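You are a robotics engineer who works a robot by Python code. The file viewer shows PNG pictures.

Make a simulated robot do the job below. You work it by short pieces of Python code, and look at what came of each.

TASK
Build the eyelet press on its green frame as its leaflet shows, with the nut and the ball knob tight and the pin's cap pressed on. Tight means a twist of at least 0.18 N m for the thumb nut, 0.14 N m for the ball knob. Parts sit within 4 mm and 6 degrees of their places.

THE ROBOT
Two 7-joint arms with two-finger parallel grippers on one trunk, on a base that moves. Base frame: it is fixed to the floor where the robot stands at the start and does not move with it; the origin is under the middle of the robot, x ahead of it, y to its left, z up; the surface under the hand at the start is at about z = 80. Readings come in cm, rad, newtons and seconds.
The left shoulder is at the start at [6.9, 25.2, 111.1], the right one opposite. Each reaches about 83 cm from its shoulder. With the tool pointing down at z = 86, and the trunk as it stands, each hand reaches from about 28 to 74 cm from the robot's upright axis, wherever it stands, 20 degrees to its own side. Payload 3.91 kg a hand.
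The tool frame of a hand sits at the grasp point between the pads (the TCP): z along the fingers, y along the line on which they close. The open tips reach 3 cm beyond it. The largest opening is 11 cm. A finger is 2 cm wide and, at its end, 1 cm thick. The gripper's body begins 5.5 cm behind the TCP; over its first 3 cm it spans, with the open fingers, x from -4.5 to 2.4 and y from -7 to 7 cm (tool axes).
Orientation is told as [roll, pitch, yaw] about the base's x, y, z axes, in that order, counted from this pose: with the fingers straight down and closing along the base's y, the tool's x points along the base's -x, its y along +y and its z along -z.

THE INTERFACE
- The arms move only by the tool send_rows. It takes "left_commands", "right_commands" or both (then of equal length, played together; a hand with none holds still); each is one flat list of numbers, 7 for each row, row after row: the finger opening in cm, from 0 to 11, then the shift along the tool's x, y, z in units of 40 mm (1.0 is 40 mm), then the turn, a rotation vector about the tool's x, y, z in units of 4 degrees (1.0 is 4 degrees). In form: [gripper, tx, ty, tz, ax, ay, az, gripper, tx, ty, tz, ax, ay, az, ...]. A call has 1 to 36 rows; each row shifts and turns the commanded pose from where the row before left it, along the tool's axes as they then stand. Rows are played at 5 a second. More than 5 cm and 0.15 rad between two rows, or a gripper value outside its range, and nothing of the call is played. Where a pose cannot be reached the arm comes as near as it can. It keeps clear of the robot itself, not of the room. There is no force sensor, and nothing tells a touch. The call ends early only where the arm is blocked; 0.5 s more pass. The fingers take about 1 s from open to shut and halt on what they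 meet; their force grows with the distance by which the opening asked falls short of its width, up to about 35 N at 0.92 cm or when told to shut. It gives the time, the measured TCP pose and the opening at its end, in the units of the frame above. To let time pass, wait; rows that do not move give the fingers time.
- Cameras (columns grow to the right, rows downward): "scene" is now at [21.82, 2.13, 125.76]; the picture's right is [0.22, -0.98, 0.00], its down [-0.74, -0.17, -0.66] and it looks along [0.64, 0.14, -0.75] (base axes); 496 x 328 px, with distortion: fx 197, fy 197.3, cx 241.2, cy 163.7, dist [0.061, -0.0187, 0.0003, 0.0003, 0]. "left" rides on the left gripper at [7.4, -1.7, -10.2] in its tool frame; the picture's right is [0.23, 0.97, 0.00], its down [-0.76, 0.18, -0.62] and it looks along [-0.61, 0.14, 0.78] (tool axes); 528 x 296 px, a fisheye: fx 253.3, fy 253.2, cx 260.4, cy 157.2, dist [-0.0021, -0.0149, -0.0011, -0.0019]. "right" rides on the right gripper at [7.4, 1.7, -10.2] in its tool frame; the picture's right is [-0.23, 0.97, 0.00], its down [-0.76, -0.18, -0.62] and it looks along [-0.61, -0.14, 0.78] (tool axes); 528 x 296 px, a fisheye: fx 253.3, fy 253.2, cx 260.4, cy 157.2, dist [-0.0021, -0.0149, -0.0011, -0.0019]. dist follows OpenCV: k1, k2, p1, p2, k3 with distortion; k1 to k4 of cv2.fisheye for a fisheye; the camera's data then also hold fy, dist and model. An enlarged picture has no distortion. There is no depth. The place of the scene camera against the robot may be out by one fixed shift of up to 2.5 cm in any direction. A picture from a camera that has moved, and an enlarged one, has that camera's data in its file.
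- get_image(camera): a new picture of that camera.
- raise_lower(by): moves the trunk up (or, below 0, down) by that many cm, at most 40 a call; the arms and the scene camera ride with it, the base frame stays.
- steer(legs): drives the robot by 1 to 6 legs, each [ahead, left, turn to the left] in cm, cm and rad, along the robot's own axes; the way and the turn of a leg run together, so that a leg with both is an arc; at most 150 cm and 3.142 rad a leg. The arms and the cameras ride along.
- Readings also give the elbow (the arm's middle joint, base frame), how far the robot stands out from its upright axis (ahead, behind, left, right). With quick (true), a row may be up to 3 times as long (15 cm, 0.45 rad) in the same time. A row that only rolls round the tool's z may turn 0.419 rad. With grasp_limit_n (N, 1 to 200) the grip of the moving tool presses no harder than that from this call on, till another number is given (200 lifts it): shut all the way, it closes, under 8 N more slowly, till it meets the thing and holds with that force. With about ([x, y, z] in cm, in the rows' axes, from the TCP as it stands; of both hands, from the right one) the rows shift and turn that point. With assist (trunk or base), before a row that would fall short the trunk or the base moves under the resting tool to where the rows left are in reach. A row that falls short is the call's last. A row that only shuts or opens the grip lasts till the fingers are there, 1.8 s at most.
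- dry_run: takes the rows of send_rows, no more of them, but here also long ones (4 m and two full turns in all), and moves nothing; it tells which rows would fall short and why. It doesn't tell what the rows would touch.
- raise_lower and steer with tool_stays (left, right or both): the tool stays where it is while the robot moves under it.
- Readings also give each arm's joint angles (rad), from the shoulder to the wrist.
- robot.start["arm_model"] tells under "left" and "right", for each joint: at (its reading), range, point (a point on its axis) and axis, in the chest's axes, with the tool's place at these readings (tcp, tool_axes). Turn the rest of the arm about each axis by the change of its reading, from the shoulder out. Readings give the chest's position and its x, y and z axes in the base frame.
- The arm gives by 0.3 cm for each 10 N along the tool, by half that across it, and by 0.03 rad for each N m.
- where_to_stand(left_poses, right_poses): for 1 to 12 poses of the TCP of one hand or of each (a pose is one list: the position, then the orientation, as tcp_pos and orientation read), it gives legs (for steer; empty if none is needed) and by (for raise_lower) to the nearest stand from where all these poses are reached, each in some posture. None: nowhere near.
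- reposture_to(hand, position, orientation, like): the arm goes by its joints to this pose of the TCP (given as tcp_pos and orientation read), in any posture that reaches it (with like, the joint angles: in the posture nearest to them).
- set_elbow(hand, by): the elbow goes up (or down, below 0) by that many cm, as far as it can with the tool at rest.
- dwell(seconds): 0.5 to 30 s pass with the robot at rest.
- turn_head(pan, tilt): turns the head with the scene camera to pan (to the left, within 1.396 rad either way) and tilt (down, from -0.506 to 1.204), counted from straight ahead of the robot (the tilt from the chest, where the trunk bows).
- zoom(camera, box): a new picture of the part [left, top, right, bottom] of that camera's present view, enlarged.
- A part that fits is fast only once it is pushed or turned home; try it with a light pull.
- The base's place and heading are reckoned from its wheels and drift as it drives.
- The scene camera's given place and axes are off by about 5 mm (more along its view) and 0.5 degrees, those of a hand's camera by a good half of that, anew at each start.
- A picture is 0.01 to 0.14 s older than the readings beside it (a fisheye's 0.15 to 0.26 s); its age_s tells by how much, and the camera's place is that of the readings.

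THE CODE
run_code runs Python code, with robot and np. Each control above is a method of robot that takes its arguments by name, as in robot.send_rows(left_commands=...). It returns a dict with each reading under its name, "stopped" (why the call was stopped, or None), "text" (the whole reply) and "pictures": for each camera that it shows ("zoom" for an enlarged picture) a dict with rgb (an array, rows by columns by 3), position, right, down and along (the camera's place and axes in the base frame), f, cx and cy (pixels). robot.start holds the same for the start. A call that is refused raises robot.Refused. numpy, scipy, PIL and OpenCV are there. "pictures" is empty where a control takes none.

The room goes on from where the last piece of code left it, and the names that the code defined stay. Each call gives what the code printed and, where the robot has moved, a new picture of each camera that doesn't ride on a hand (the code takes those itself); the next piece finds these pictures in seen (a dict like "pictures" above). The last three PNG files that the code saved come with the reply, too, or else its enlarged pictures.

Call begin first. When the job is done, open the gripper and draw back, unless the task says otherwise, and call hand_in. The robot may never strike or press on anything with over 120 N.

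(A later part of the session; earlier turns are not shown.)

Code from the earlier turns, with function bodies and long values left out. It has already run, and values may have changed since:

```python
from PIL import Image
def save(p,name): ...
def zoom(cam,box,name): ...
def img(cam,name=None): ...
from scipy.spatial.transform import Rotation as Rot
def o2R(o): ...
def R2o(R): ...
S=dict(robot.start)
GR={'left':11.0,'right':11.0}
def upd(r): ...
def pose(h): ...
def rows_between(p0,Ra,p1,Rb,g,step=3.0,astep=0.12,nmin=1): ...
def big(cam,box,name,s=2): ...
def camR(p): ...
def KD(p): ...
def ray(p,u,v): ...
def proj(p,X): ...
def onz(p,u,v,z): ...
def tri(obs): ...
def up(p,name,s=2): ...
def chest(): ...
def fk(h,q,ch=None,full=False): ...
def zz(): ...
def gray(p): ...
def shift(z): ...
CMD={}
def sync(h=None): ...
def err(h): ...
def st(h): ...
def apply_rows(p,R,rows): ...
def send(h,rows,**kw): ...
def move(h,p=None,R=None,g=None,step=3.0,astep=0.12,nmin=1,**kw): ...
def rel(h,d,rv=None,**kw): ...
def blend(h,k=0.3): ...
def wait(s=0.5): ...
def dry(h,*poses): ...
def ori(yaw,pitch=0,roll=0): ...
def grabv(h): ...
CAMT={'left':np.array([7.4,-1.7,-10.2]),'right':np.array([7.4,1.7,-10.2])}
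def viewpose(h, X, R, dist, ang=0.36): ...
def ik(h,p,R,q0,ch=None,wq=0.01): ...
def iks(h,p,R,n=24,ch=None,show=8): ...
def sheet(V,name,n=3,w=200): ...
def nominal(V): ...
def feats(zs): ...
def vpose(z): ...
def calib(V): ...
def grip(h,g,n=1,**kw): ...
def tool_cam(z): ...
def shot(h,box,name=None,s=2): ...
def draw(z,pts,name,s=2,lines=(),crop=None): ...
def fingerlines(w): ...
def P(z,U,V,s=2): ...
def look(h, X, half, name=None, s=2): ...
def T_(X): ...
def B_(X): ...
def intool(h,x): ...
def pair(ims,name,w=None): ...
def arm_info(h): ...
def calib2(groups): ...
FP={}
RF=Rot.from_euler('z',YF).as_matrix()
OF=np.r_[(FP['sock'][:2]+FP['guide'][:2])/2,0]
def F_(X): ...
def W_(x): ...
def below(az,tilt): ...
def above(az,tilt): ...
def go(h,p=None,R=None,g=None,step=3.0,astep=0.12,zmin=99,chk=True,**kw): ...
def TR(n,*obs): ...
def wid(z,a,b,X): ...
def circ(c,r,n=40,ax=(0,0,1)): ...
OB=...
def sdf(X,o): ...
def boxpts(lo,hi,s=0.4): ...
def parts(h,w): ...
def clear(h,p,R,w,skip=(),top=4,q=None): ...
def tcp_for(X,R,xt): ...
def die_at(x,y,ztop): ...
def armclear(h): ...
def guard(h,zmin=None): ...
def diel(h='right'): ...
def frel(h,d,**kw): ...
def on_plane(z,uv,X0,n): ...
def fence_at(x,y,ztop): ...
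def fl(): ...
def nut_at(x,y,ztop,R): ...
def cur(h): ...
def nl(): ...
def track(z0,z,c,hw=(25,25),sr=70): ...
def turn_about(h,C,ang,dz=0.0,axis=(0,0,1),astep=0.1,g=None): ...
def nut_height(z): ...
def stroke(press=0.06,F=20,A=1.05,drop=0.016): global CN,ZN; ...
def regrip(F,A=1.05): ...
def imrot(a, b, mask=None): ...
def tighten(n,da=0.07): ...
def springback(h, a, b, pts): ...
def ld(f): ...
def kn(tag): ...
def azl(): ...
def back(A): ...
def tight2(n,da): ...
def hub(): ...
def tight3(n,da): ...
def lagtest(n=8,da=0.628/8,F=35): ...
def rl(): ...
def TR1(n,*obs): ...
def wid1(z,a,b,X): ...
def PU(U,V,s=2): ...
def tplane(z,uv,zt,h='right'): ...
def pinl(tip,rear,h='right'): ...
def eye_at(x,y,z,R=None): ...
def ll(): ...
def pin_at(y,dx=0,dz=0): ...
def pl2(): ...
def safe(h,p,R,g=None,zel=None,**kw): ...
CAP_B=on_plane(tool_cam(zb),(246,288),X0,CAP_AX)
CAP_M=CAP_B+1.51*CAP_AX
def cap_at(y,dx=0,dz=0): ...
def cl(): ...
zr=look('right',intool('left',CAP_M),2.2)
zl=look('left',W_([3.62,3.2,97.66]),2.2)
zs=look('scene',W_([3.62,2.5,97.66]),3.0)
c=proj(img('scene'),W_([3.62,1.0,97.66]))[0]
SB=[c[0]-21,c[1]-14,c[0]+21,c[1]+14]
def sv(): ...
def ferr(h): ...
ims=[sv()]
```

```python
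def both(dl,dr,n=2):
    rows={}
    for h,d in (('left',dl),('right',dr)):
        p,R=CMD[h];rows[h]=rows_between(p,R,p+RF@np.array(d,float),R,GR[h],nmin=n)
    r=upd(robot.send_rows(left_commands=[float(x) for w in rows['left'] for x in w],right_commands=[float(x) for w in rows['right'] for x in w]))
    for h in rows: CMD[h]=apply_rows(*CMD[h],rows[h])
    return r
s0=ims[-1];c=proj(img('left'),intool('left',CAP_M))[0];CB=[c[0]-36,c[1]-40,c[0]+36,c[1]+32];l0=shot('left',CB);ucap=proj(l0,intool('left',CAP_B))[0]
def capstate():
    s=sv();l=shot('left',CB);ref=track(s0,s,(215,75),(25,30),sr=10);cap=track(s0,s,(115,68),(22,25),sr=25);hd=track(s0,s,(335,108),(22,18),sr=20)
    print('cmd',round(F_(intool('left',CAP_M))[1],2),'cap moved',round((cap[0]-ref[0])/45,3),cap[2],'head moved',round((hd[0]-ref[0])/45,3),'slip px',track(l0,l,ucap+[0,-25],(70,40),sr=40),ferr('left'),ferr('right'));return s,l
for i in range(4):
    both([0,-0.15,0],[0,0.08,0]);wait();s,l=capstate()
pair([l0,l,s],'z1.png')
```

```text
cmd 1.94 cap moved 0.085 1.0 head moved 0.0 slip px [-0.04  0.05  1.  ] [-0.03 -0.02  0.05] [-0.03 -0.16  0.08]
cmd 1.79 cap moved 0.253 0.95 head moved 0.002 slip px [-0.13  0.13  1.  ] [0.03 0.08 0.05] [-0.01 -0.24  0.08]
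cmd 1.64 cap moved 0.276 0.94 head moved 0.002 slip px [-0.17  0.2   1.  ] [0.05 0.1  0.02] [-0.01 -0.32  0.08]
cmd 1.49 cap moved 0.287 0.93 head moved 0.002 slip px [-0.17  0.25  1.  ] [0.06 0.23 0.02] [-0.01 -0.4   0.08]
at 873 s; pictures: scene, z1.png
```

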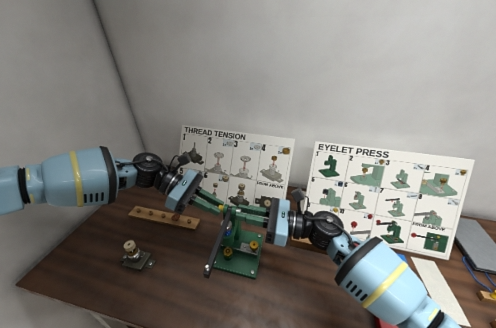

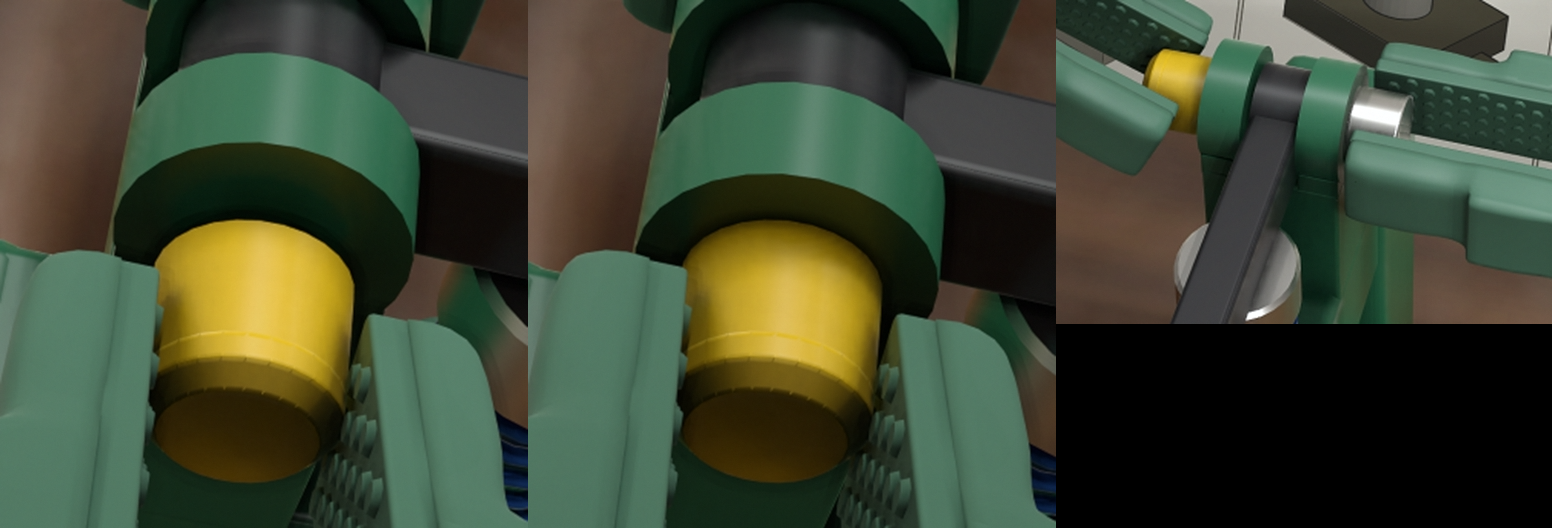

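```python
for i in range(4):
    both([0,-0.14,0],[0,0.13,0]);wait();s,l=capstate()
pair([l,s],'z1.png')
```

```text
cmd 1.35 cap moved 0.281 0.93 head moved 0.002 slip px [-0.26  0.41  1.  ] [0.06 0.37 0.03] [ 0.   -0.54  0.07]
cmd 1.21 cap moved 0.281 0.93 head moved -0.002 slip px [0.06 0.52 1.  ] [0.07 0.51 0.03] [ 0.   -0.67  0.07]
cmd 1.07 cap moved 0.287 0.93 head moved 0.0 slip px [-0.02  0.64  1.  ] [0.07 0.65 0.04] [ 0.02 -0.79  0.07]
cmd 0.93 cap moved 0.288 0.93 head moved 0.007 slip px [-0.3   0.89  1.  ] [0.07 0.79 0.04] [ 0.03 -0.92  0.08]
at 878 s; pictures: scene, z1.png
```

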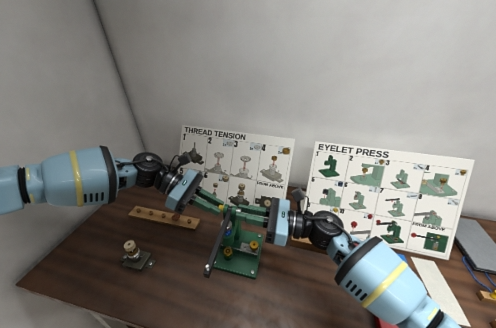

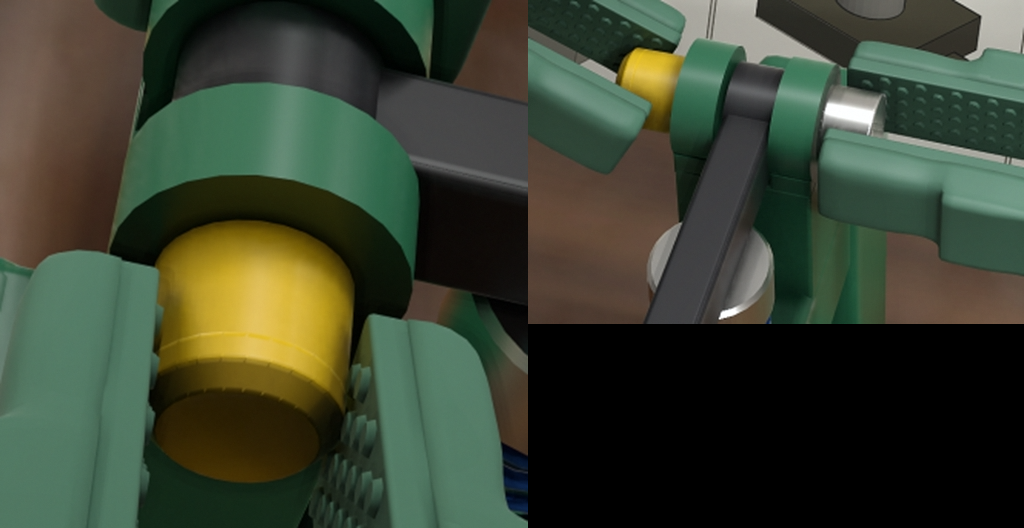

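```python
both([0,0.82,0],[0,-0.85,0],n=5);wait();s,l=capstate()
for i in range(2):
    frel('left',[0,0.12,0]);wait();s,l=capstate()
pair([l,s],'z1.png')
```

```text
cmd 1.75 cap moved 0.214 0.97 head moved 0.006 slip px [-0.25  0.79  1.  ] [-0.09  0.06  0.08] [ 0.01 -0.07  0.09]
cmd 1.87 cap moved 0.216 0.97 head moved 0.003 slip px [-0.16  0.73  1.  ] [-0.08 -0.06  0.08] [ 0.01 -0.07  0.09]
cmd 1.99 cap moved 0.214 0.97 head moved 0.005 slip px [-0.16  0.62  1.  ] [-0.09 -0.18  0.08] [ 0.01 -0.07  0.09]
at 881 s; pictures: scene, z1.png
```

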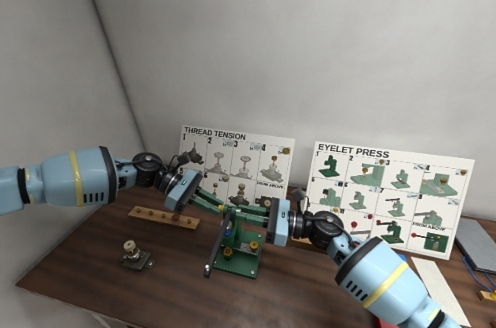

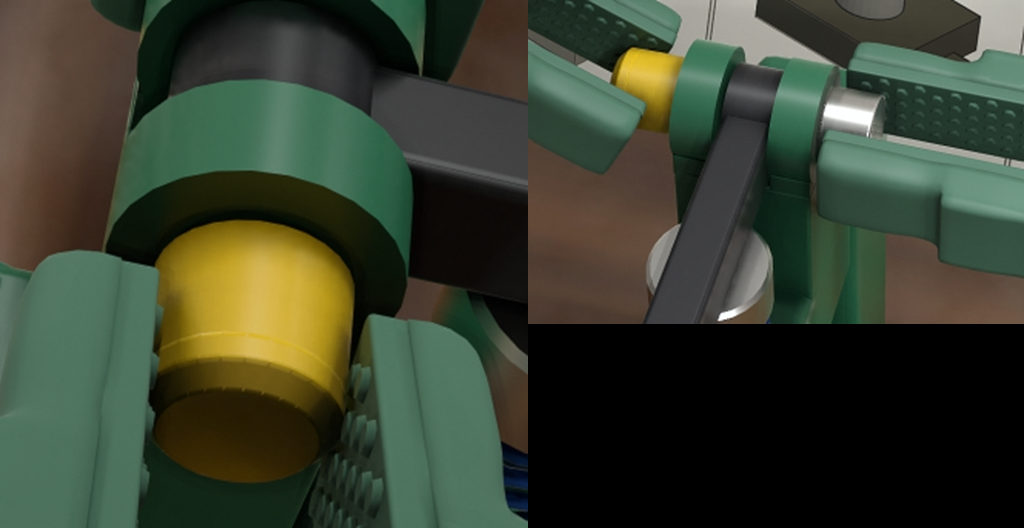

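```python
frel('left',[0,-0.18,0]);grip('left',2.4,2);wait();l1=shot('left',CB);t=track(l0,l1,ucap+[0,-25],(70,40),sr=40);print(t,ferr('left'))
s,l=capstate()
pair([l,s],'z1.png')
```

```text
[ 13.4  -15.45   0.98] [0.07 0.14 0.08]
cmd 1.81 cap moved 0.201 0.97 head moved 0.003 slip px [ 13.39 -15.44   0.98] [0.07 0.14 0.08] [-0.02 -0.1   0.06]
at 883 s; pictures: scene, z1.png
```

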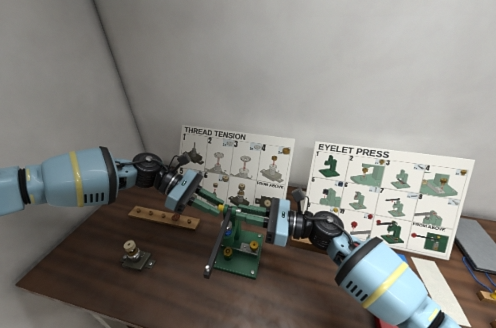

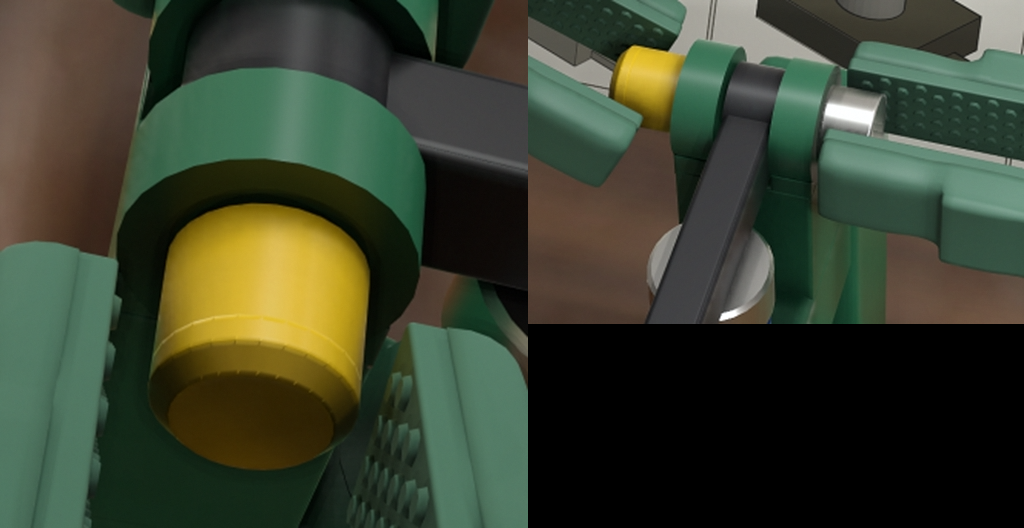

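```python
frel('left',[-0.1,-0.12,0]);wait();s,l=capstate()
grip('left',0,2,grasp_limit_n=35);wait();s,l=capstate();la_=l
for i in range(2):
    frel('left',[0,0.13,0]);wait();s,l=capstate();print('   cheek in left view',track(la_,l,(265,130),(90,50),sr=40))
```

```text
cmd 1.69 cap moved 0.164 0.92 head moved 0.003 slip px [ 1.64 -1.68  0.99] [0.06 0.03 0.06] [-0.02 -0.1   0.06]
cmd 1.69 cap moved 0.151 0.92 head moved 0.006 slip px [ 2.1  -0.89  0.99] [0.06 0.02 0.06] [-0.02 -0.1   0.05]
cmd 1.82 cap moved 0.171 0.93 head moved 0.005 slip px [ 2.06 -0.9   0.99] [ 0.05 -0.11  0.06] [-0.02 -0.1   0.05]
   cheek in left view [-0.45 -0.24  0.99]
cmd 1.95 cap moved 0.149 0.92 head moved 0.002 slip px [ 2.03 -0.83  0.99] [ 0.06 -0.24  0.06] [-0.03 -0.1   0.05]
   cheek in left view [-0.08 -0.3   0.99]
at 887 s; pictures: scene, 1933_zoom.png, 1936_zoom.png, 1937_zoom.png
```

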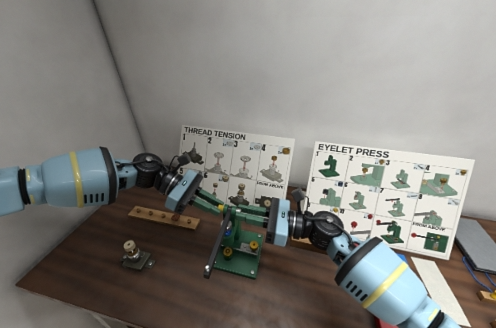

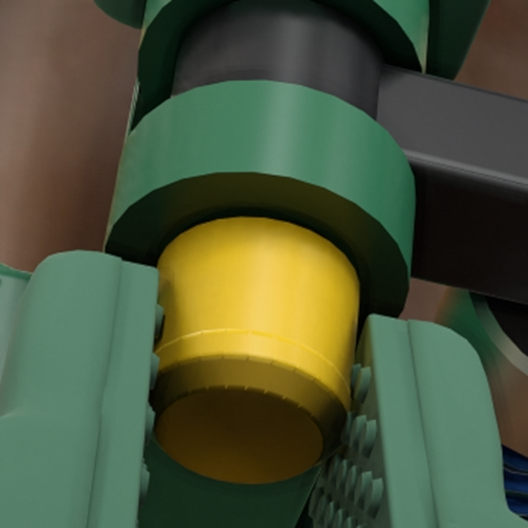

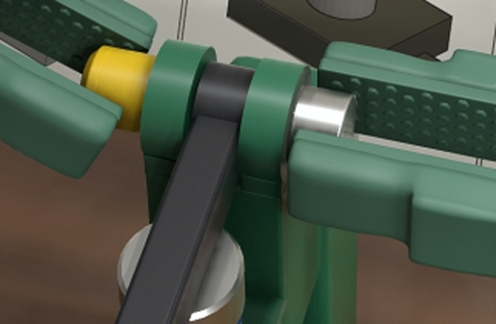

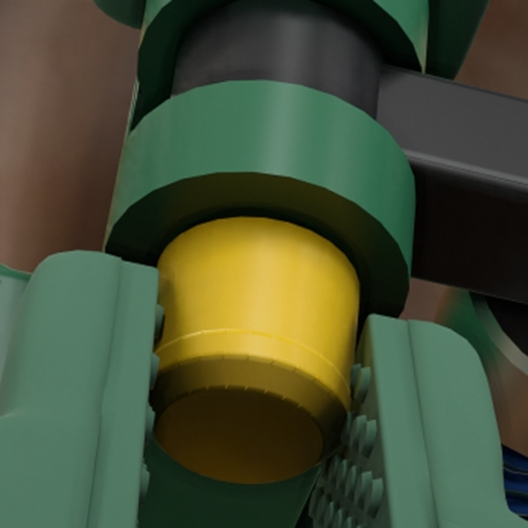

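```python
frel('left',[0,-0.25,0]);grip('left',2.8,2);frel('left',[0,5,1],step=1);blend('left',0.5)
frel('right',[0,-0.08,0]);grip('right',2.8,2);frel('right',[0,-6,0],step=1);blend('right',0.5);wait()
s=look('scene',W_([3.62,0,97.66]),5)
OB['pinassy']=('b',[2.7,-2.9,96.7],[4.55,3.4,98.6])
go('right',W_([0,-22,106]),above(np.pi/2,0.9));go('right',W_([-8,-45,100]),below(-0.6,0.0),g=4.8);st('right')
R=above(-np.pi/2,1.5);p=viewpose('left',W_([-12.2,0,99.5]),R,26,ang=0.27);print(F_(p),F_(p+R@CAMT['left']),clear('left',p,R,9),dry('left',(p,R)))
go('left',p,R,g=9);wait();st('left');print(armclear('left')[:2])
zl=look('left',W_([-12.2,0,98.5]),3);pair([s,zl],'z1.png')
```

```text
R pos [ 57.61 -21.62 100.16] err [ 0.01 -0.02  0.12] [ 0.001 -0.003  0.004] grip 4.84 q [ 1.71  1.21 -1.41  2.15 -1.63  1.59 -1.61] elb [ 42. -48. 118.] t 898.5
[-11.82662422  14.77567461 100.05952274] [-10.12662422  24.42666818 108.1625051 ] [(7.58, 'motor', 'tension'), (8.69, 'flange', 'tension'), (8.74, 'wrist', 'tension'), (9.58, 'body', 'tension')] every row is in reach
L pos [ 42.    36.14 100.02] err [ 0.12 -0.05 -0.03] [0.004 0.    0.002] grip 9.03 q [ 1.35  1.42 -1.59  1.89 -0.07  1.06 -2.09] elb [ 12.  61. 117.] t 900.6
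[(2.3, 'elbow', 'wall'), (3.7, 'forearm', 'wall')]
at 901 s; pictures: scene, z1.png
```

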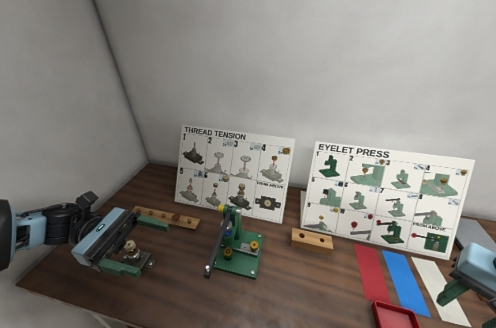

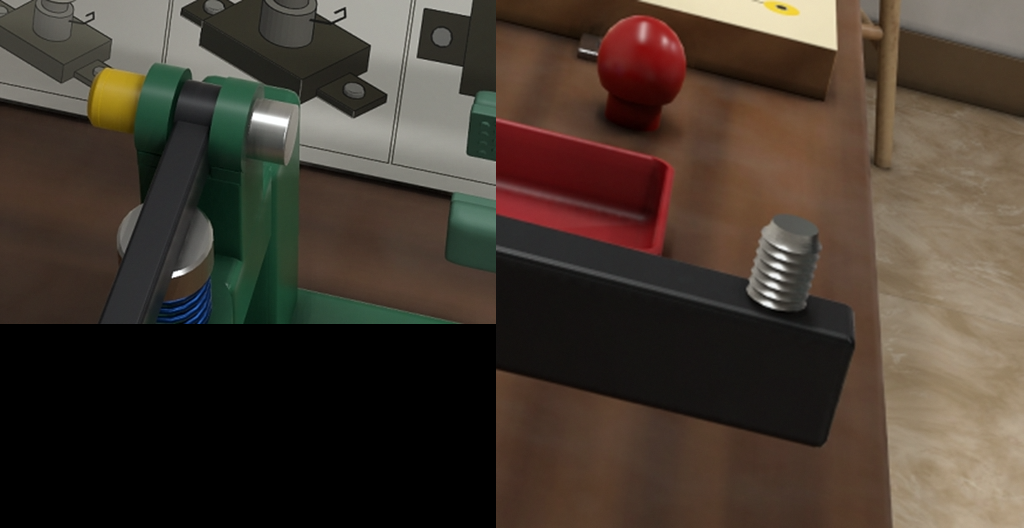

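```python
LS=on_plane(zl,(298,224),OF,RF[:,1]);LB0=on_plane(zl,(281,297),OF,RF[:,1]);print('stud top',F_(LS),'base',F_(LB0))
e1=on_plane(zl,(0,367),W_([0,0.6,0]),RF[:,1]);e2=on_plane(zl,(323,445),W_([0,0.6,0]),RF[:,1]);print(F_(e1),F_(e2),'slope',(e1[2]-e2[2])/np.linalg.norm((e1-e2)[:2]))
Rb=below(-0.3,0);pgb=np.r_[FP['ball'][:2],81.15+3];del OB['ball']
print(clear('right',pgb,Rb,4.8,skip=('table',)))
go('right',pgb+[0,0,10],Rb);go('right',pgb+[0,0,3.2],step=1.5);wait();st('right')
z=look('right',FP['ball'],3.5);d=FP['ball']-z['position'];draw(z,[FP['ball']],'z1.png',s=1.5,lines=[circ(FP['ball'],1.73,ax=d)])
```

```text
stud top [-1.23542673e+01 -1.66079959e-15  9.90326126e+01] base [-1.23636141e+01  2.26458616e-15  9.80892897e+01]
[-9.04836894  0.6        96.62803857] [-13.29902077   0.6         96.54980906] slope 0.01840411888142379
[(1.56, 'fing', 'frog'), (7.15, 'body', 'frog'), (7.91, 'motor', 'frog'), (10.64, 'body', 'tray')]
R pos [ 58.17 -33.75  87.39] err [ 0.14 -0.08  0.03] [ 0.001  0.    -0.002] grip 4.84 q [ 1.51  1.41 -1.61  1.96 -1.79  1.21 -2.26] elb [ 36. -52. 118.] t 903.9
at 904 s; pictures: scene, z1.png
```

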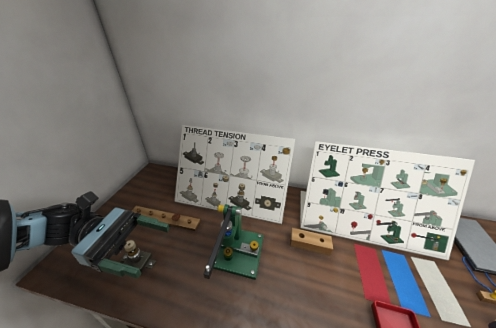

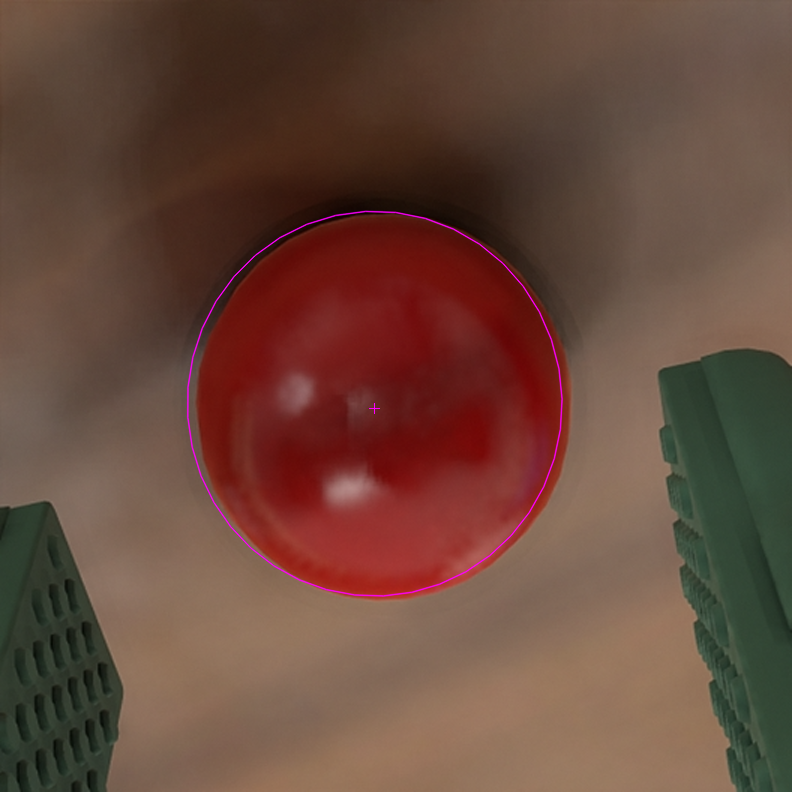

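```python
move('right',pgb+Rb@[-0.05,0.06,0],step=0.6);wait();grip('right',3.9,1);print(grip('right',0,2,grasp_limit_n=35));wait();st('right')
pgr=cur('right');za=look('right',FP['ball'],3)
rel('right',[0,0,4],step=1);go('right',CMD['right'][0]+[0,0,21]);
BALL_T=np.array([0,0,pgr[0][2]-82.1]);print(BALL_T)
SL=0.018;AXB=RF@np.array([-np.sin(SL),0,np.cos(SL)]);QB=Rot.from_rotvec(-SL*RF[:,1]).as_matrix()
def Rball(az): return QB@below(az,0)
for az in (0.6,1.0,1.4):
    p=tcp_for(LS+AXB*2.6,Rball(az),BALL_T);print(az,dry('right',(p+[0,-15,4],Rball(az-0.5)),(p,Rball(az)))[:120],np.round(ik('right',p,Rball(az),S['right_joint angles'])[0],2))
zb=look('right',intool('right',BALL_T),3);pair([za,zb],'z1.png')
```

```text
3.28
R pos [ 58.11 -33.75  84.29] err [ 0.07 -0.15  0.14] [-0.    -0.001  0.   ] grip 3.28 q [ 1.45  1.37 -1.63  1.9  -1.83  1.14 -2.25] elb [ 36. -51. 116.] t 907.8
[0.    0.    2.099]
0.6 every row is in reach [ 1.82 -0.13 -1.45  1.62 -1.65  1.7  -2.  ]
1.0 every row is in reach [ 1.83 -0.13 -1.46  1.62 -1.65  1.7  -2.4 ]
1.4 every row is in reach [ 1.83 -0.13 -1.46  1.62 -1.64  1.69 -2.8 ]
at 911 s; pictures: scene, z1.png
```

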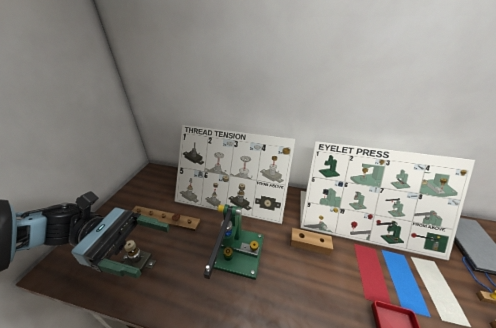

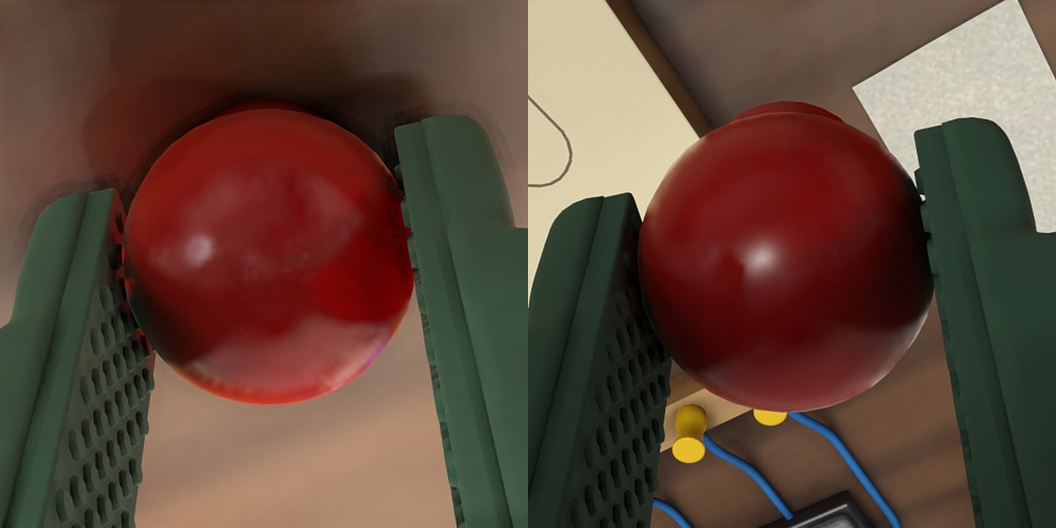

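```python
BALL_T=on_plane(tool_cam(zb),(258,261),np.array([0,0,2.1]),np.array([0,0,1.]));print(BALL_T)
def ball_at(hgt,az,dx=0,dy=0): return tcp_for(LS+AXB*(hgt+2.05)+RF@[dx,dy,0],Rball(az),BALL_T)   # hgt: knob's foot above the stud's top
go('right',ball_at(5,0,0,-14),Rball(-0.2));go('right',ball_at(4,0),Rball(0));go('right',ball_at(1.6,0),step=1);wait();st('right')
def bl(z):
    p,R=cur('right');c=p+R@BALL_T;a=R[:,2];return [circ(c,1.73,ax=c-z['position']),circ(c+2.05*a,1.1,ax=a),circ(LS,0.28,ax=AXB),circ(LS-0.94*AXB,0.4,ax=AXB),LS+np.outer([-1,6],AXB)]
za=look('right',LS+[0,0,1],2.8);draw(za,[],'z1.png',lines=bl(za))
zl=look('left',LS+[0,0,1.2],2.8);draw(zl,[],'z2.png',lines=bl(zl))
```

```text
[0.11594582 0.00830949 2.1       ]
R pos [ 44.21  21.56 104.81] err [-0.08 -0.04  0.01] [-0.003 -0.    -0.   ] grip 3.28 q [ 1.9  -0.13 -1.5   1.61 -1.57  1.65 -1.4 ] elb [ 52.  -8. 122.] t 919.0
at 919 s; pictures: scene, z1.png, z2.png
```

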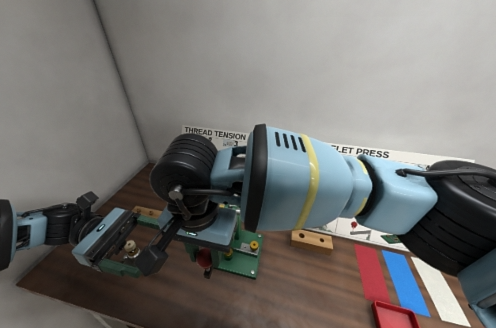

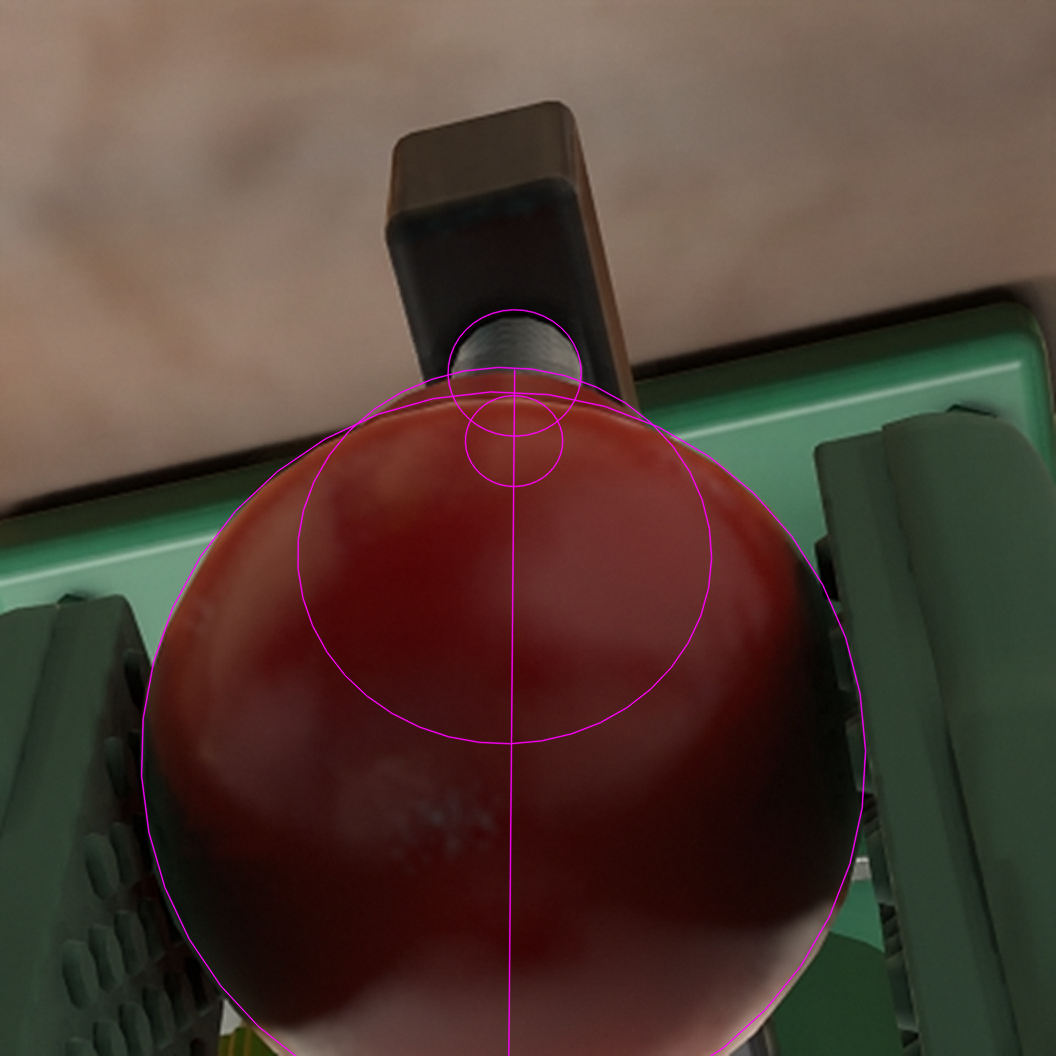

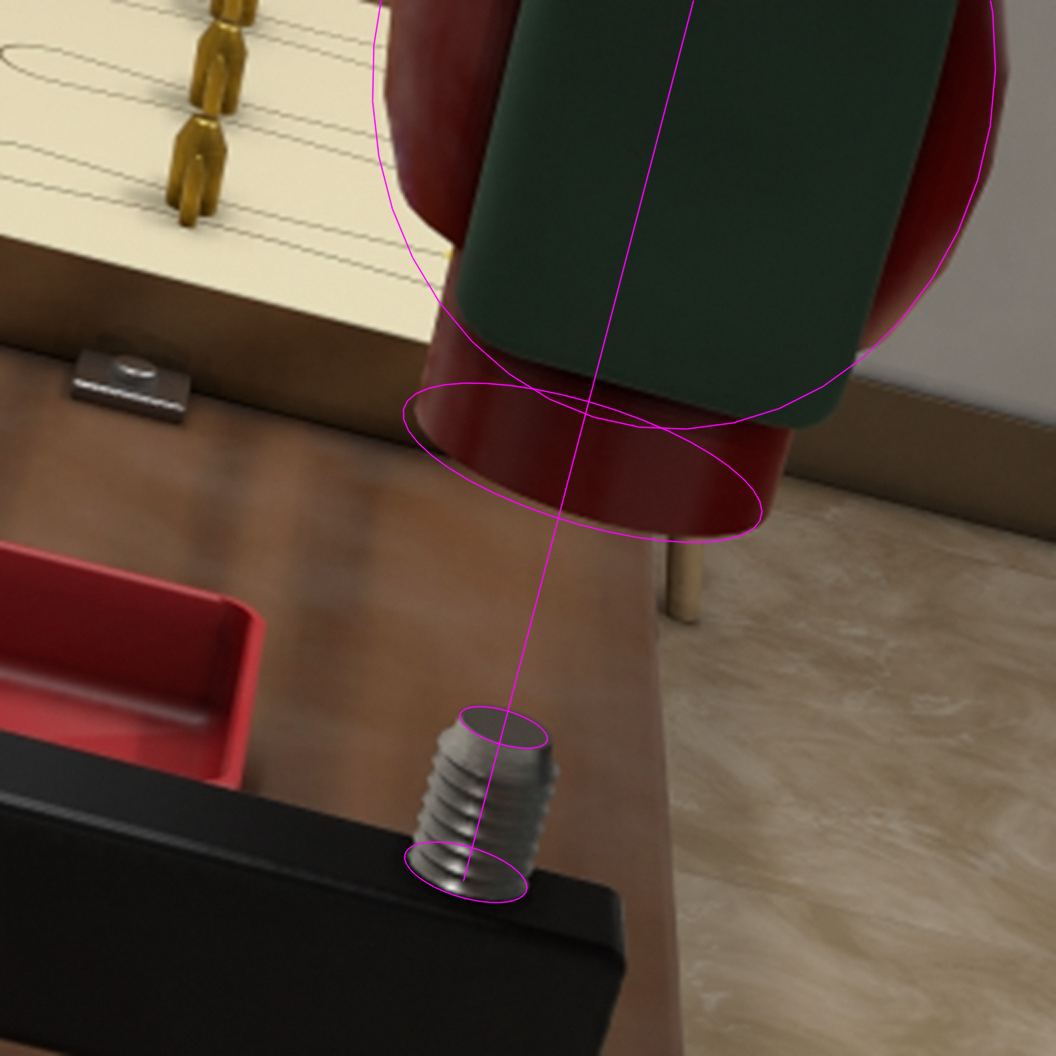

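```python
frel('right',[0.11,0.03,0]);rel('right',-1.5*AXB,step=0.4);wait()
c=proj(img('left'),LS)[0];KB=[c[0]-24,c[1]-26,c[0]+24,c[1]+22];k0=shot('left',KB);ims=[k0];ppc=k0['f']/np.linalg.norm(k0['position']-LS)
ulev=proj(k0,LS+RF@[-0.9,0.6,-2.4])[0];print(ppc,ulev)
def lev(): 
    k=shot('left',KB);t=track(k0,k,ulev,(25,22),sr=60);return k,np.round(t[:2]/ppc,3),t[2]
for i in range(4):
    rel('right',-0.2*AXB,step=0.1);wait();k,t,c=lev();ims.append(k);print(round((intool('right',BALL_T)-LS)@AXB-2.05,2),t,c,ferr('right'))
    if t[1]>0.06: break
pair([ims[0],ims[-1]],'z1.png')
```

```text
75.04646075158597 [298.45425969 491.62307603]
-0.09 [0.    0.002] 1.0 [ 0.06 -0.01 -0.14]
-0.29 [-0.01   0.008] 1.0 [-0.1  -0.03  0.  ]
-0.49 [-0.039  0.043] 1.0 [ 0.01 -0.01 -0.09]
-0.69 [-0.071 -0.045] 0.99 [-0.01  0.01  0.  ]
at 926 s; pictures: scene, z1.png
```

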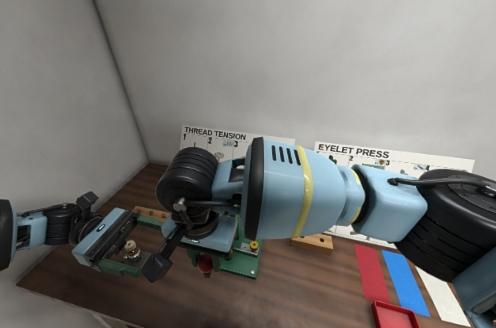

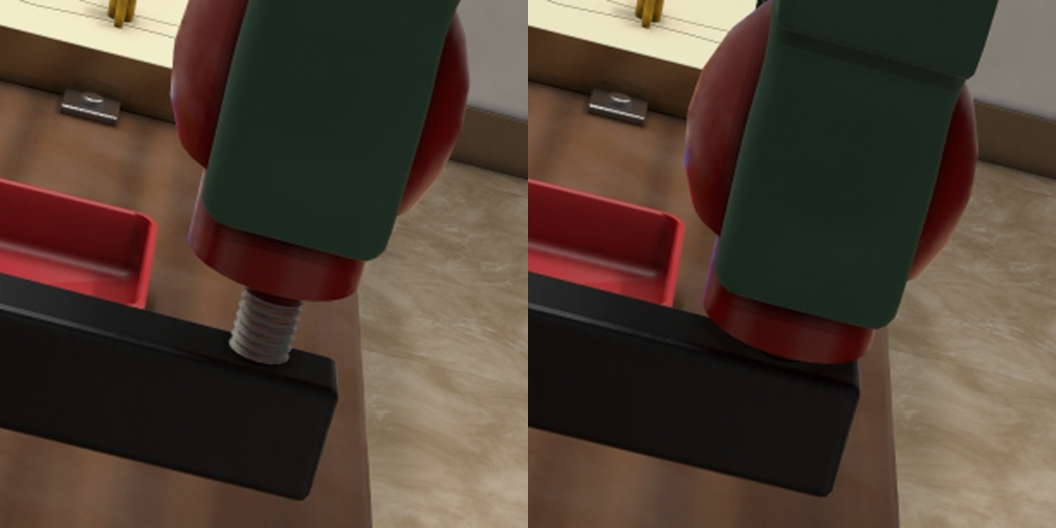

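```python
for i in range(3):
    rel('right',-0.1*AXB,step=0.1);wait();k,t,c=lev();ims.append(k);print(round((intool('right',BALL_T)-LS)@AXB-2.05,2),t,c,ferr('right'))
    if t[1]>0.06: break
pair([ims[-1],look('scene',LS,4)],'z1.png')
```

```text
-0.79 [-0.105 -0.001] 1.0 [-0.11 -0.18  0.16]
-0.89 [-0.119  0.056] 1.0 [ 0.04 -0.02  0.19]
-0.99 [-0.128  0.112] 0.99 [-0.13  0.    0.26]
at 929 s; pictures: scene, z1.png
```

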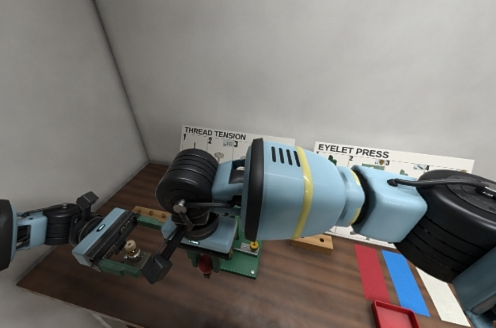

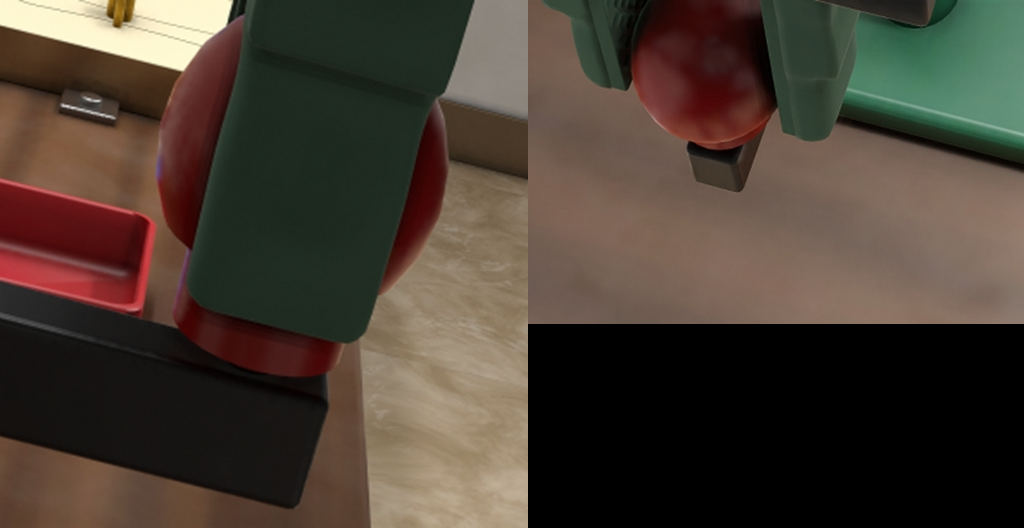

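```python
def ballturn(ang,dz=0.0):
    C=intool('right',BALL_T);return turn_about('right',C,-ang,dz=dz,axis=AXB,astep=0.13)
kk=ims[-1];uneck=(262,368)
def gap():
    k=shot('left',KB);t=track(k0,k,ulev,(25,22),sr=60)
    r=k['rgb'].astype(float);red=(r[...,0]>1.7*r[...,1]+6)&(r[...,0]>28)
    cx=int(ulev[0]+t[0]-40);col=red[250:460,cx-8:cx+8].mean(1);vb=250+np.where(col>0.5)[0].max()
    return k,np.round(t[:2]/ppc,3),round((ulev[1]+t[1]-vb)/ppc,3)
print(gap()[1:]);G=[]
for i in range(5):
    ballturn(0.8);e0=err('right')[1];wait();k,t,g=gap();G.append(k);print(i,'lever',t,'neck',g,'lag',np.round(e0,3),np.round(err('right')[1],3),ferr('right'),S['right_grip_width'],S['right_joint angles'][6])
pair([G[1],G[3],G[4]],'z1.png')
```

```text
(array([-0.129,  0.112]), np.float64(1.76))
0 lever [-0.11   0.076] neck 1.737 lag [ 0.006 -0.003  0.004] [ 0.006 -0.003  0.004] [-0.1  -0.02  0.21] 3.28 -0.606
1 lever [-0.106  0.091] neck 1.725 lag [ 0.008 -0.009  0.009] [ 0.006 -0.008  0.007] [-0.14 -0.01  0.18] 3.28 0.195
2 lever [-0.112  0.094] neck 1.701 lag [-0.003 -0.005  0.004] [-0.003 -0.005  0.002] [-0.11 -0.05  0.16] 3.28 0.998
3 lever [-0.108  0.105] neck 1.686 lag [-0.001 -0.001  0.004] [-0.001 -0.001  0.002] [-0.07 -0.13  0.03] 3.28 1.794
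4 lever [-0.109  0.06 ] neck 1.668 lag [ 0.003 -0.001  0.003] [ 0.003 -0.001  0.001] [-0.09 -0.22  0.02] 3.28 2.595
at 940 s; pictures: scene, z1.png
```

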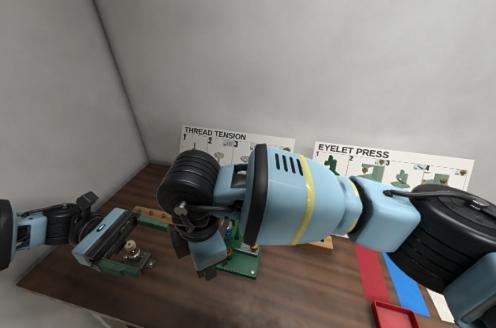

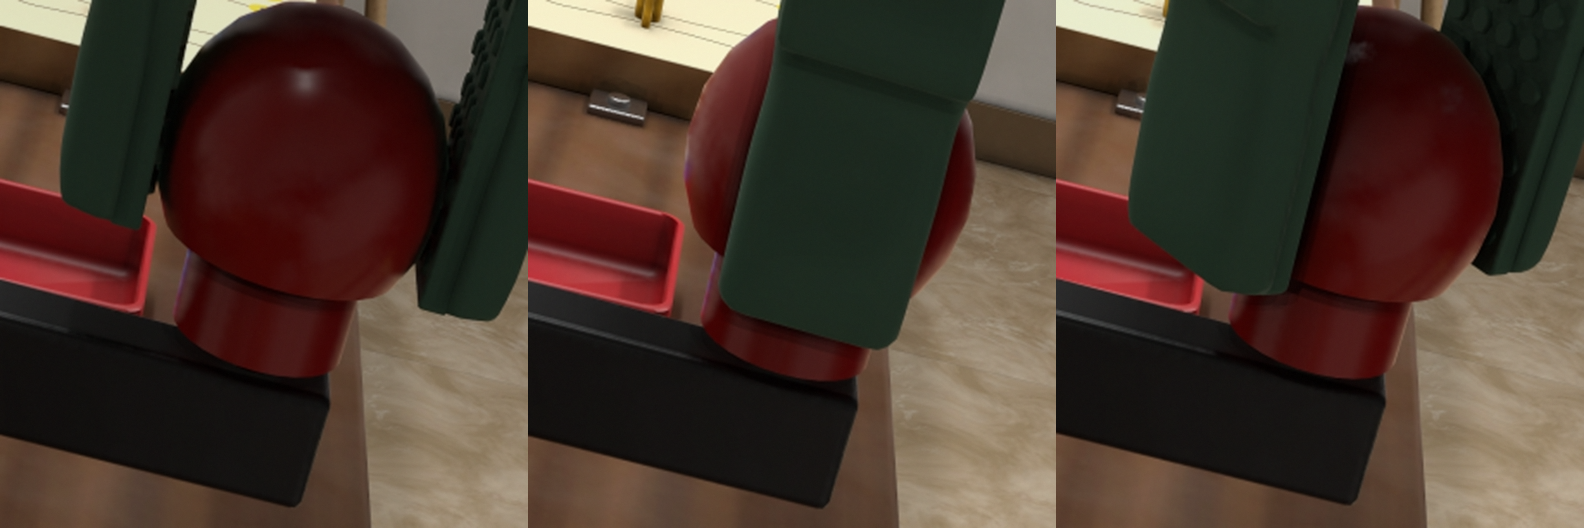

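```python
def azr():
    R=QB.T@CMD['right'][1];return R
def regrip_ball(back):
    grip('right',4.4,1);blend('right',0.4);wait()
    k,t,g=gap()
    ballturn(-back);blend('right',0.4)
    # ball centre from the lever's dip and the gap
    C=LS+AXB*(2.05-0.70-(1.76-g)-t[1])+RF@[0.08,0,0]
    x=CMD['right'][1][:,0];z=-AXB;x=x-z*(x@z);x/=np.linalg.norm(x);R=np.stack([x,np.cross(z,x),z],1)
    move('right',tcp_for(C,R,BALL_T),R);grip('right',0,1,grasp_limit_n=35);send('right',[[0,0,0,0,0,0,0]]*2);wait()
    k,t2,g2=gap();print('free lever',t,g,'gripped',t2,g2,ferr('right'),S['right_grip_width'],S['right_joint angles'][6])
def ballstroke(n,da):
    for i in range(n):
        ballturn(da,dz=-0.012*da/0.8);e0=err('right')[1];wait();k,t,g=gap();G.append(k);print(i,'lever',t,'neck',g,'lag',np.round(e0,3),np.round(err('right')[1],3),ferr('right'),S['right_grip_width'],S['right_joint angles'][6])
BALL_T[:2]=0
rel('right',0.08*AXB)
regrip_ball(5.3);ballstroke(7,0.77)
pair([G[-5],G[-1]],'z1.png')
```

```text
free lever [-0.04   0.035] 1.668 gripped [-0.067 -0.006] 1.682 [-0.06 -0.06  0.  ] 3.31 -2.705
0 lever [-0.043  0.033] neck 1.653 lag [-0.005  0.001  0.001] [-0.005  0.001  0.001] [-0.06 -0.   -0.01] 3.31 -1.934
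1 lever [-0.048  0.003] neck 1.637 lag [-0.001  0.003  0.006] [-0.001  0.003  0.006] [-0.04 -0.02  0.02] 3.31 -1.169
2 lever [-0.075 -0.05 ] neck 1.624 lag [ 0.    -0.001  0.004] [-0.002 -0.     0.008] [-0.01 -0.04  0.06] 3.31 -0.401
3 lever [-0.062 -0.016] neck 1.605 lag [ 0.    -0.007  0.001] [ 0.    -0.007  0.003] [-0.08 -0.06  0.02] 3.31 0.379
4 lever [-0.054 -0.065] neck 1.595 lag [-0.001 -0.004  0.004] [-0.002 -0.002  0.004] [-0.05 -0.08  0.06] 3.31 1.143
5 lever [-0.073 -0.078] neck 1.596 lag [-0.002  0.002  0.007] [-0.002  0.002  0.007] [-0.03 -0.03  0.08] 3.31 1.904
6 lever [-0.05  -0.033] neck 1.561 lag [-0.006  0.003  0.002] [-0.007  0.003  0.004] [-0.08 -0.01 -0.06] 3.31 2.679
at 968 s; pictures: scene, z1.png
```

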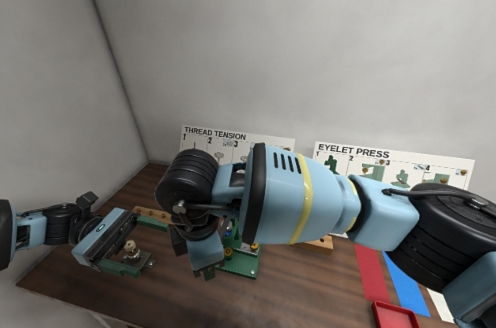

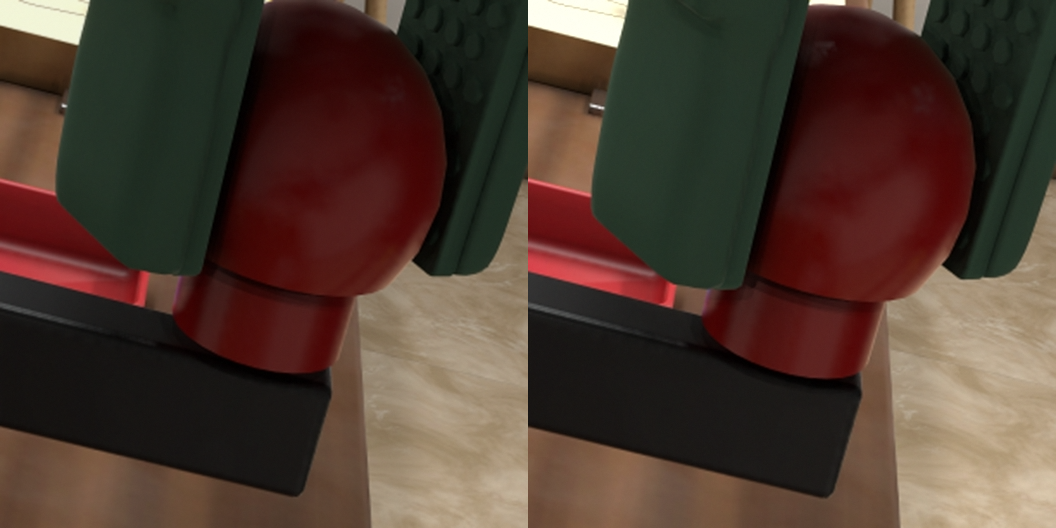

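```python
regrip_ball(5.39);ballstroke(7,0.77)
zr=look('right',intool('right',BALL_T),2.3)
pair([G[-1],zr],'z1.png')
```

```text
free lever [-0.04   0.015] 1.569 gripped [-0.068 -0.004] 1.563 [-0.08  0.01  0.17] 3.25 -2.705
0 lever [-0.025  0.023] neck 1.537 lag [-0.002 -0.002 -0.003] [-0.002 -0.002 -0.   ] [-0.08  0.02  0.16] 3.25 -1.934
1 lever [-0.038  0.047] neck 1.535 lag [-0.004 -0.002  0.004] [-0.004 -0.002  0.004] [-0.06  0.03  0.16] 3.25 -1.169
2 lever [-0.045  0.053] neck 1.5 lag [-0.002 -0.003 -0.002] [-0.001 -0.004 -0.001] [-0.09  0.01  0.16] 3.25 -0.394
3 lever [-0.045  0.038] neck 1.486 lag [-0.003 -0.004  0.002] [-0.003 -0.004  0.004] [-0.12  0.02  0.18] 3.25 0.374
4 lever [-0.048 -0.023] neck 1.477 lag [-0.002  0.001 -0.002] [-0.002  0.001 -0.001] [-0.13  0.03  0.23] 3.25 1.143
5 lever [-0.069 -0.091] neck 1.463 lag [-0.004  0.007  0.   ] [-0.004  0.007  0.   ] [-0.12  0.02  0.25] 3.25 1.908
6 lever [-0.045 -0.065] neck 1.449 lag [-0.004  0.005  0.001] [-0.004  0.005  0.003] [-0.11  0.03  0.2 ] 3.25 2.677
at 994 s; pictures: scene, z1.png
```

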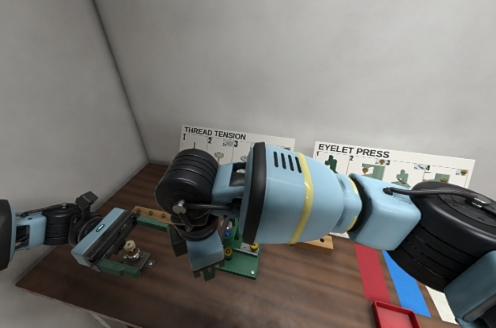

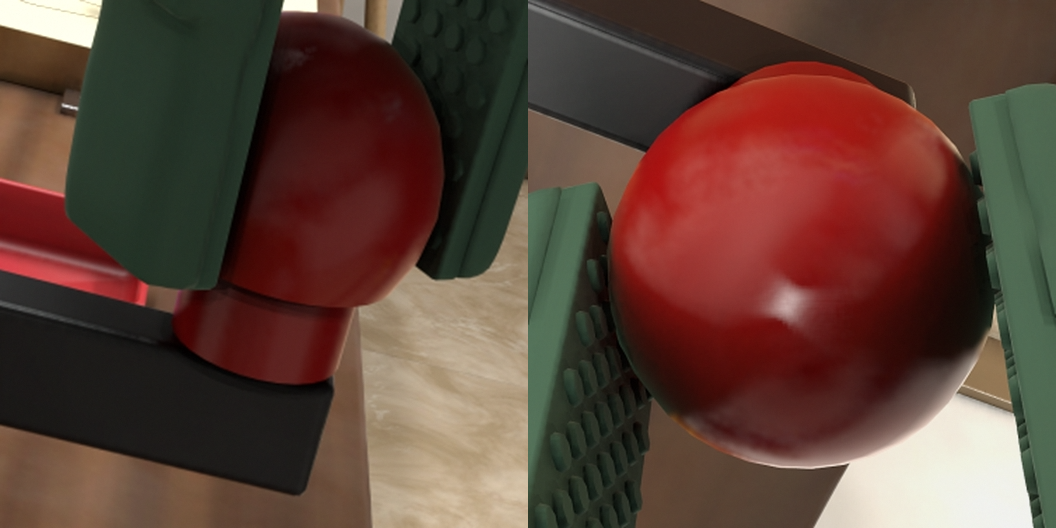

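```python
regrip_ball(5.39);ballstroke(11,0.49)
pair([G[-1],look('right',intool('right',BALL_T),2.3)],'z1.png')
```

```text
free lever [-0.043  0.03 ] 1.451 gripped [-0.062  0.018] 1.452 [0.01 0.03 0.07] 3.27 -2.704
0 lever [-0.043  0.031] neck 1.425 lag [-0.002 -0.    -0.004] [-0.003 -0.002 -0.003] [0.01 0.04 0.  ] 3.27 -2.215
1 lever [-0.041  0.027] neck 1.421 lag [-0.003 -0.004 -0.004] [-0.003 -0.004 -0.003] [ 0.02  0.   -0.01] 3.27 -1.723
2 lever [-0.042  0.043] neck 1.424 lag [ 0.004 -0.001 -0.007] [ 0.004 -0.001 -0.005] [-0.01  0.06  0.01] 3.27 -1.229
3 lever [-0.041  0.027] neck 1.395 lag [-0.002 -0.004 -0.007] [-0.002 -0.004 -0.005] [-0.02  0.04  0.01] 3.27 -0.74
4 lever [-0.08 -0.02] neck 1.388 lag [ 0.001 -0.    -0.006] [ 0.001 -0.    -0.006] [0.01 0.03 0.05] 3.27 -0.253
5 lever [-0.073 -0.03 ] neck 1.391 lag [ 0.001 -0.001 -0.001] [0.001 0.    0.   ] [0.   0.05 0.08] 3.27 0.232
6 lever [-0.043 -0.019] neck 1.375 lag [-0.001  0.001  0.   ] [-0.001  0.001  0.   ] [-0.05  0.07  0.07] 3.27 0.724
7 lever [-0.038 -0.014] neck 1.367 lag [-0.     0.     0.002] [-0.     0.     0.004] [ 0.08 -0.04  0.09] 3.27 1.211
8 lever [-0.068  0.009] neck 1.39 lag [0.002 0.002 0.024] [0.002 0.002 0.024] [-0.2   0.23  0.17] 3.3 1.679
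9 lever [-0.024  0.022] neck 1.43 lag [0.002 0.005 0.025] [0.003 0.003 0.023] [-0.03  0.12  0.07] 3.29 2.164
10 lever [0.021 0.135] neck 1.422 lag [0.003 0.002 0.017] [0.003 0.002 0.017] [0.05 0.05 0.16] 3.31 2.656
at 1025 s; pictures: scene, z1.png
```

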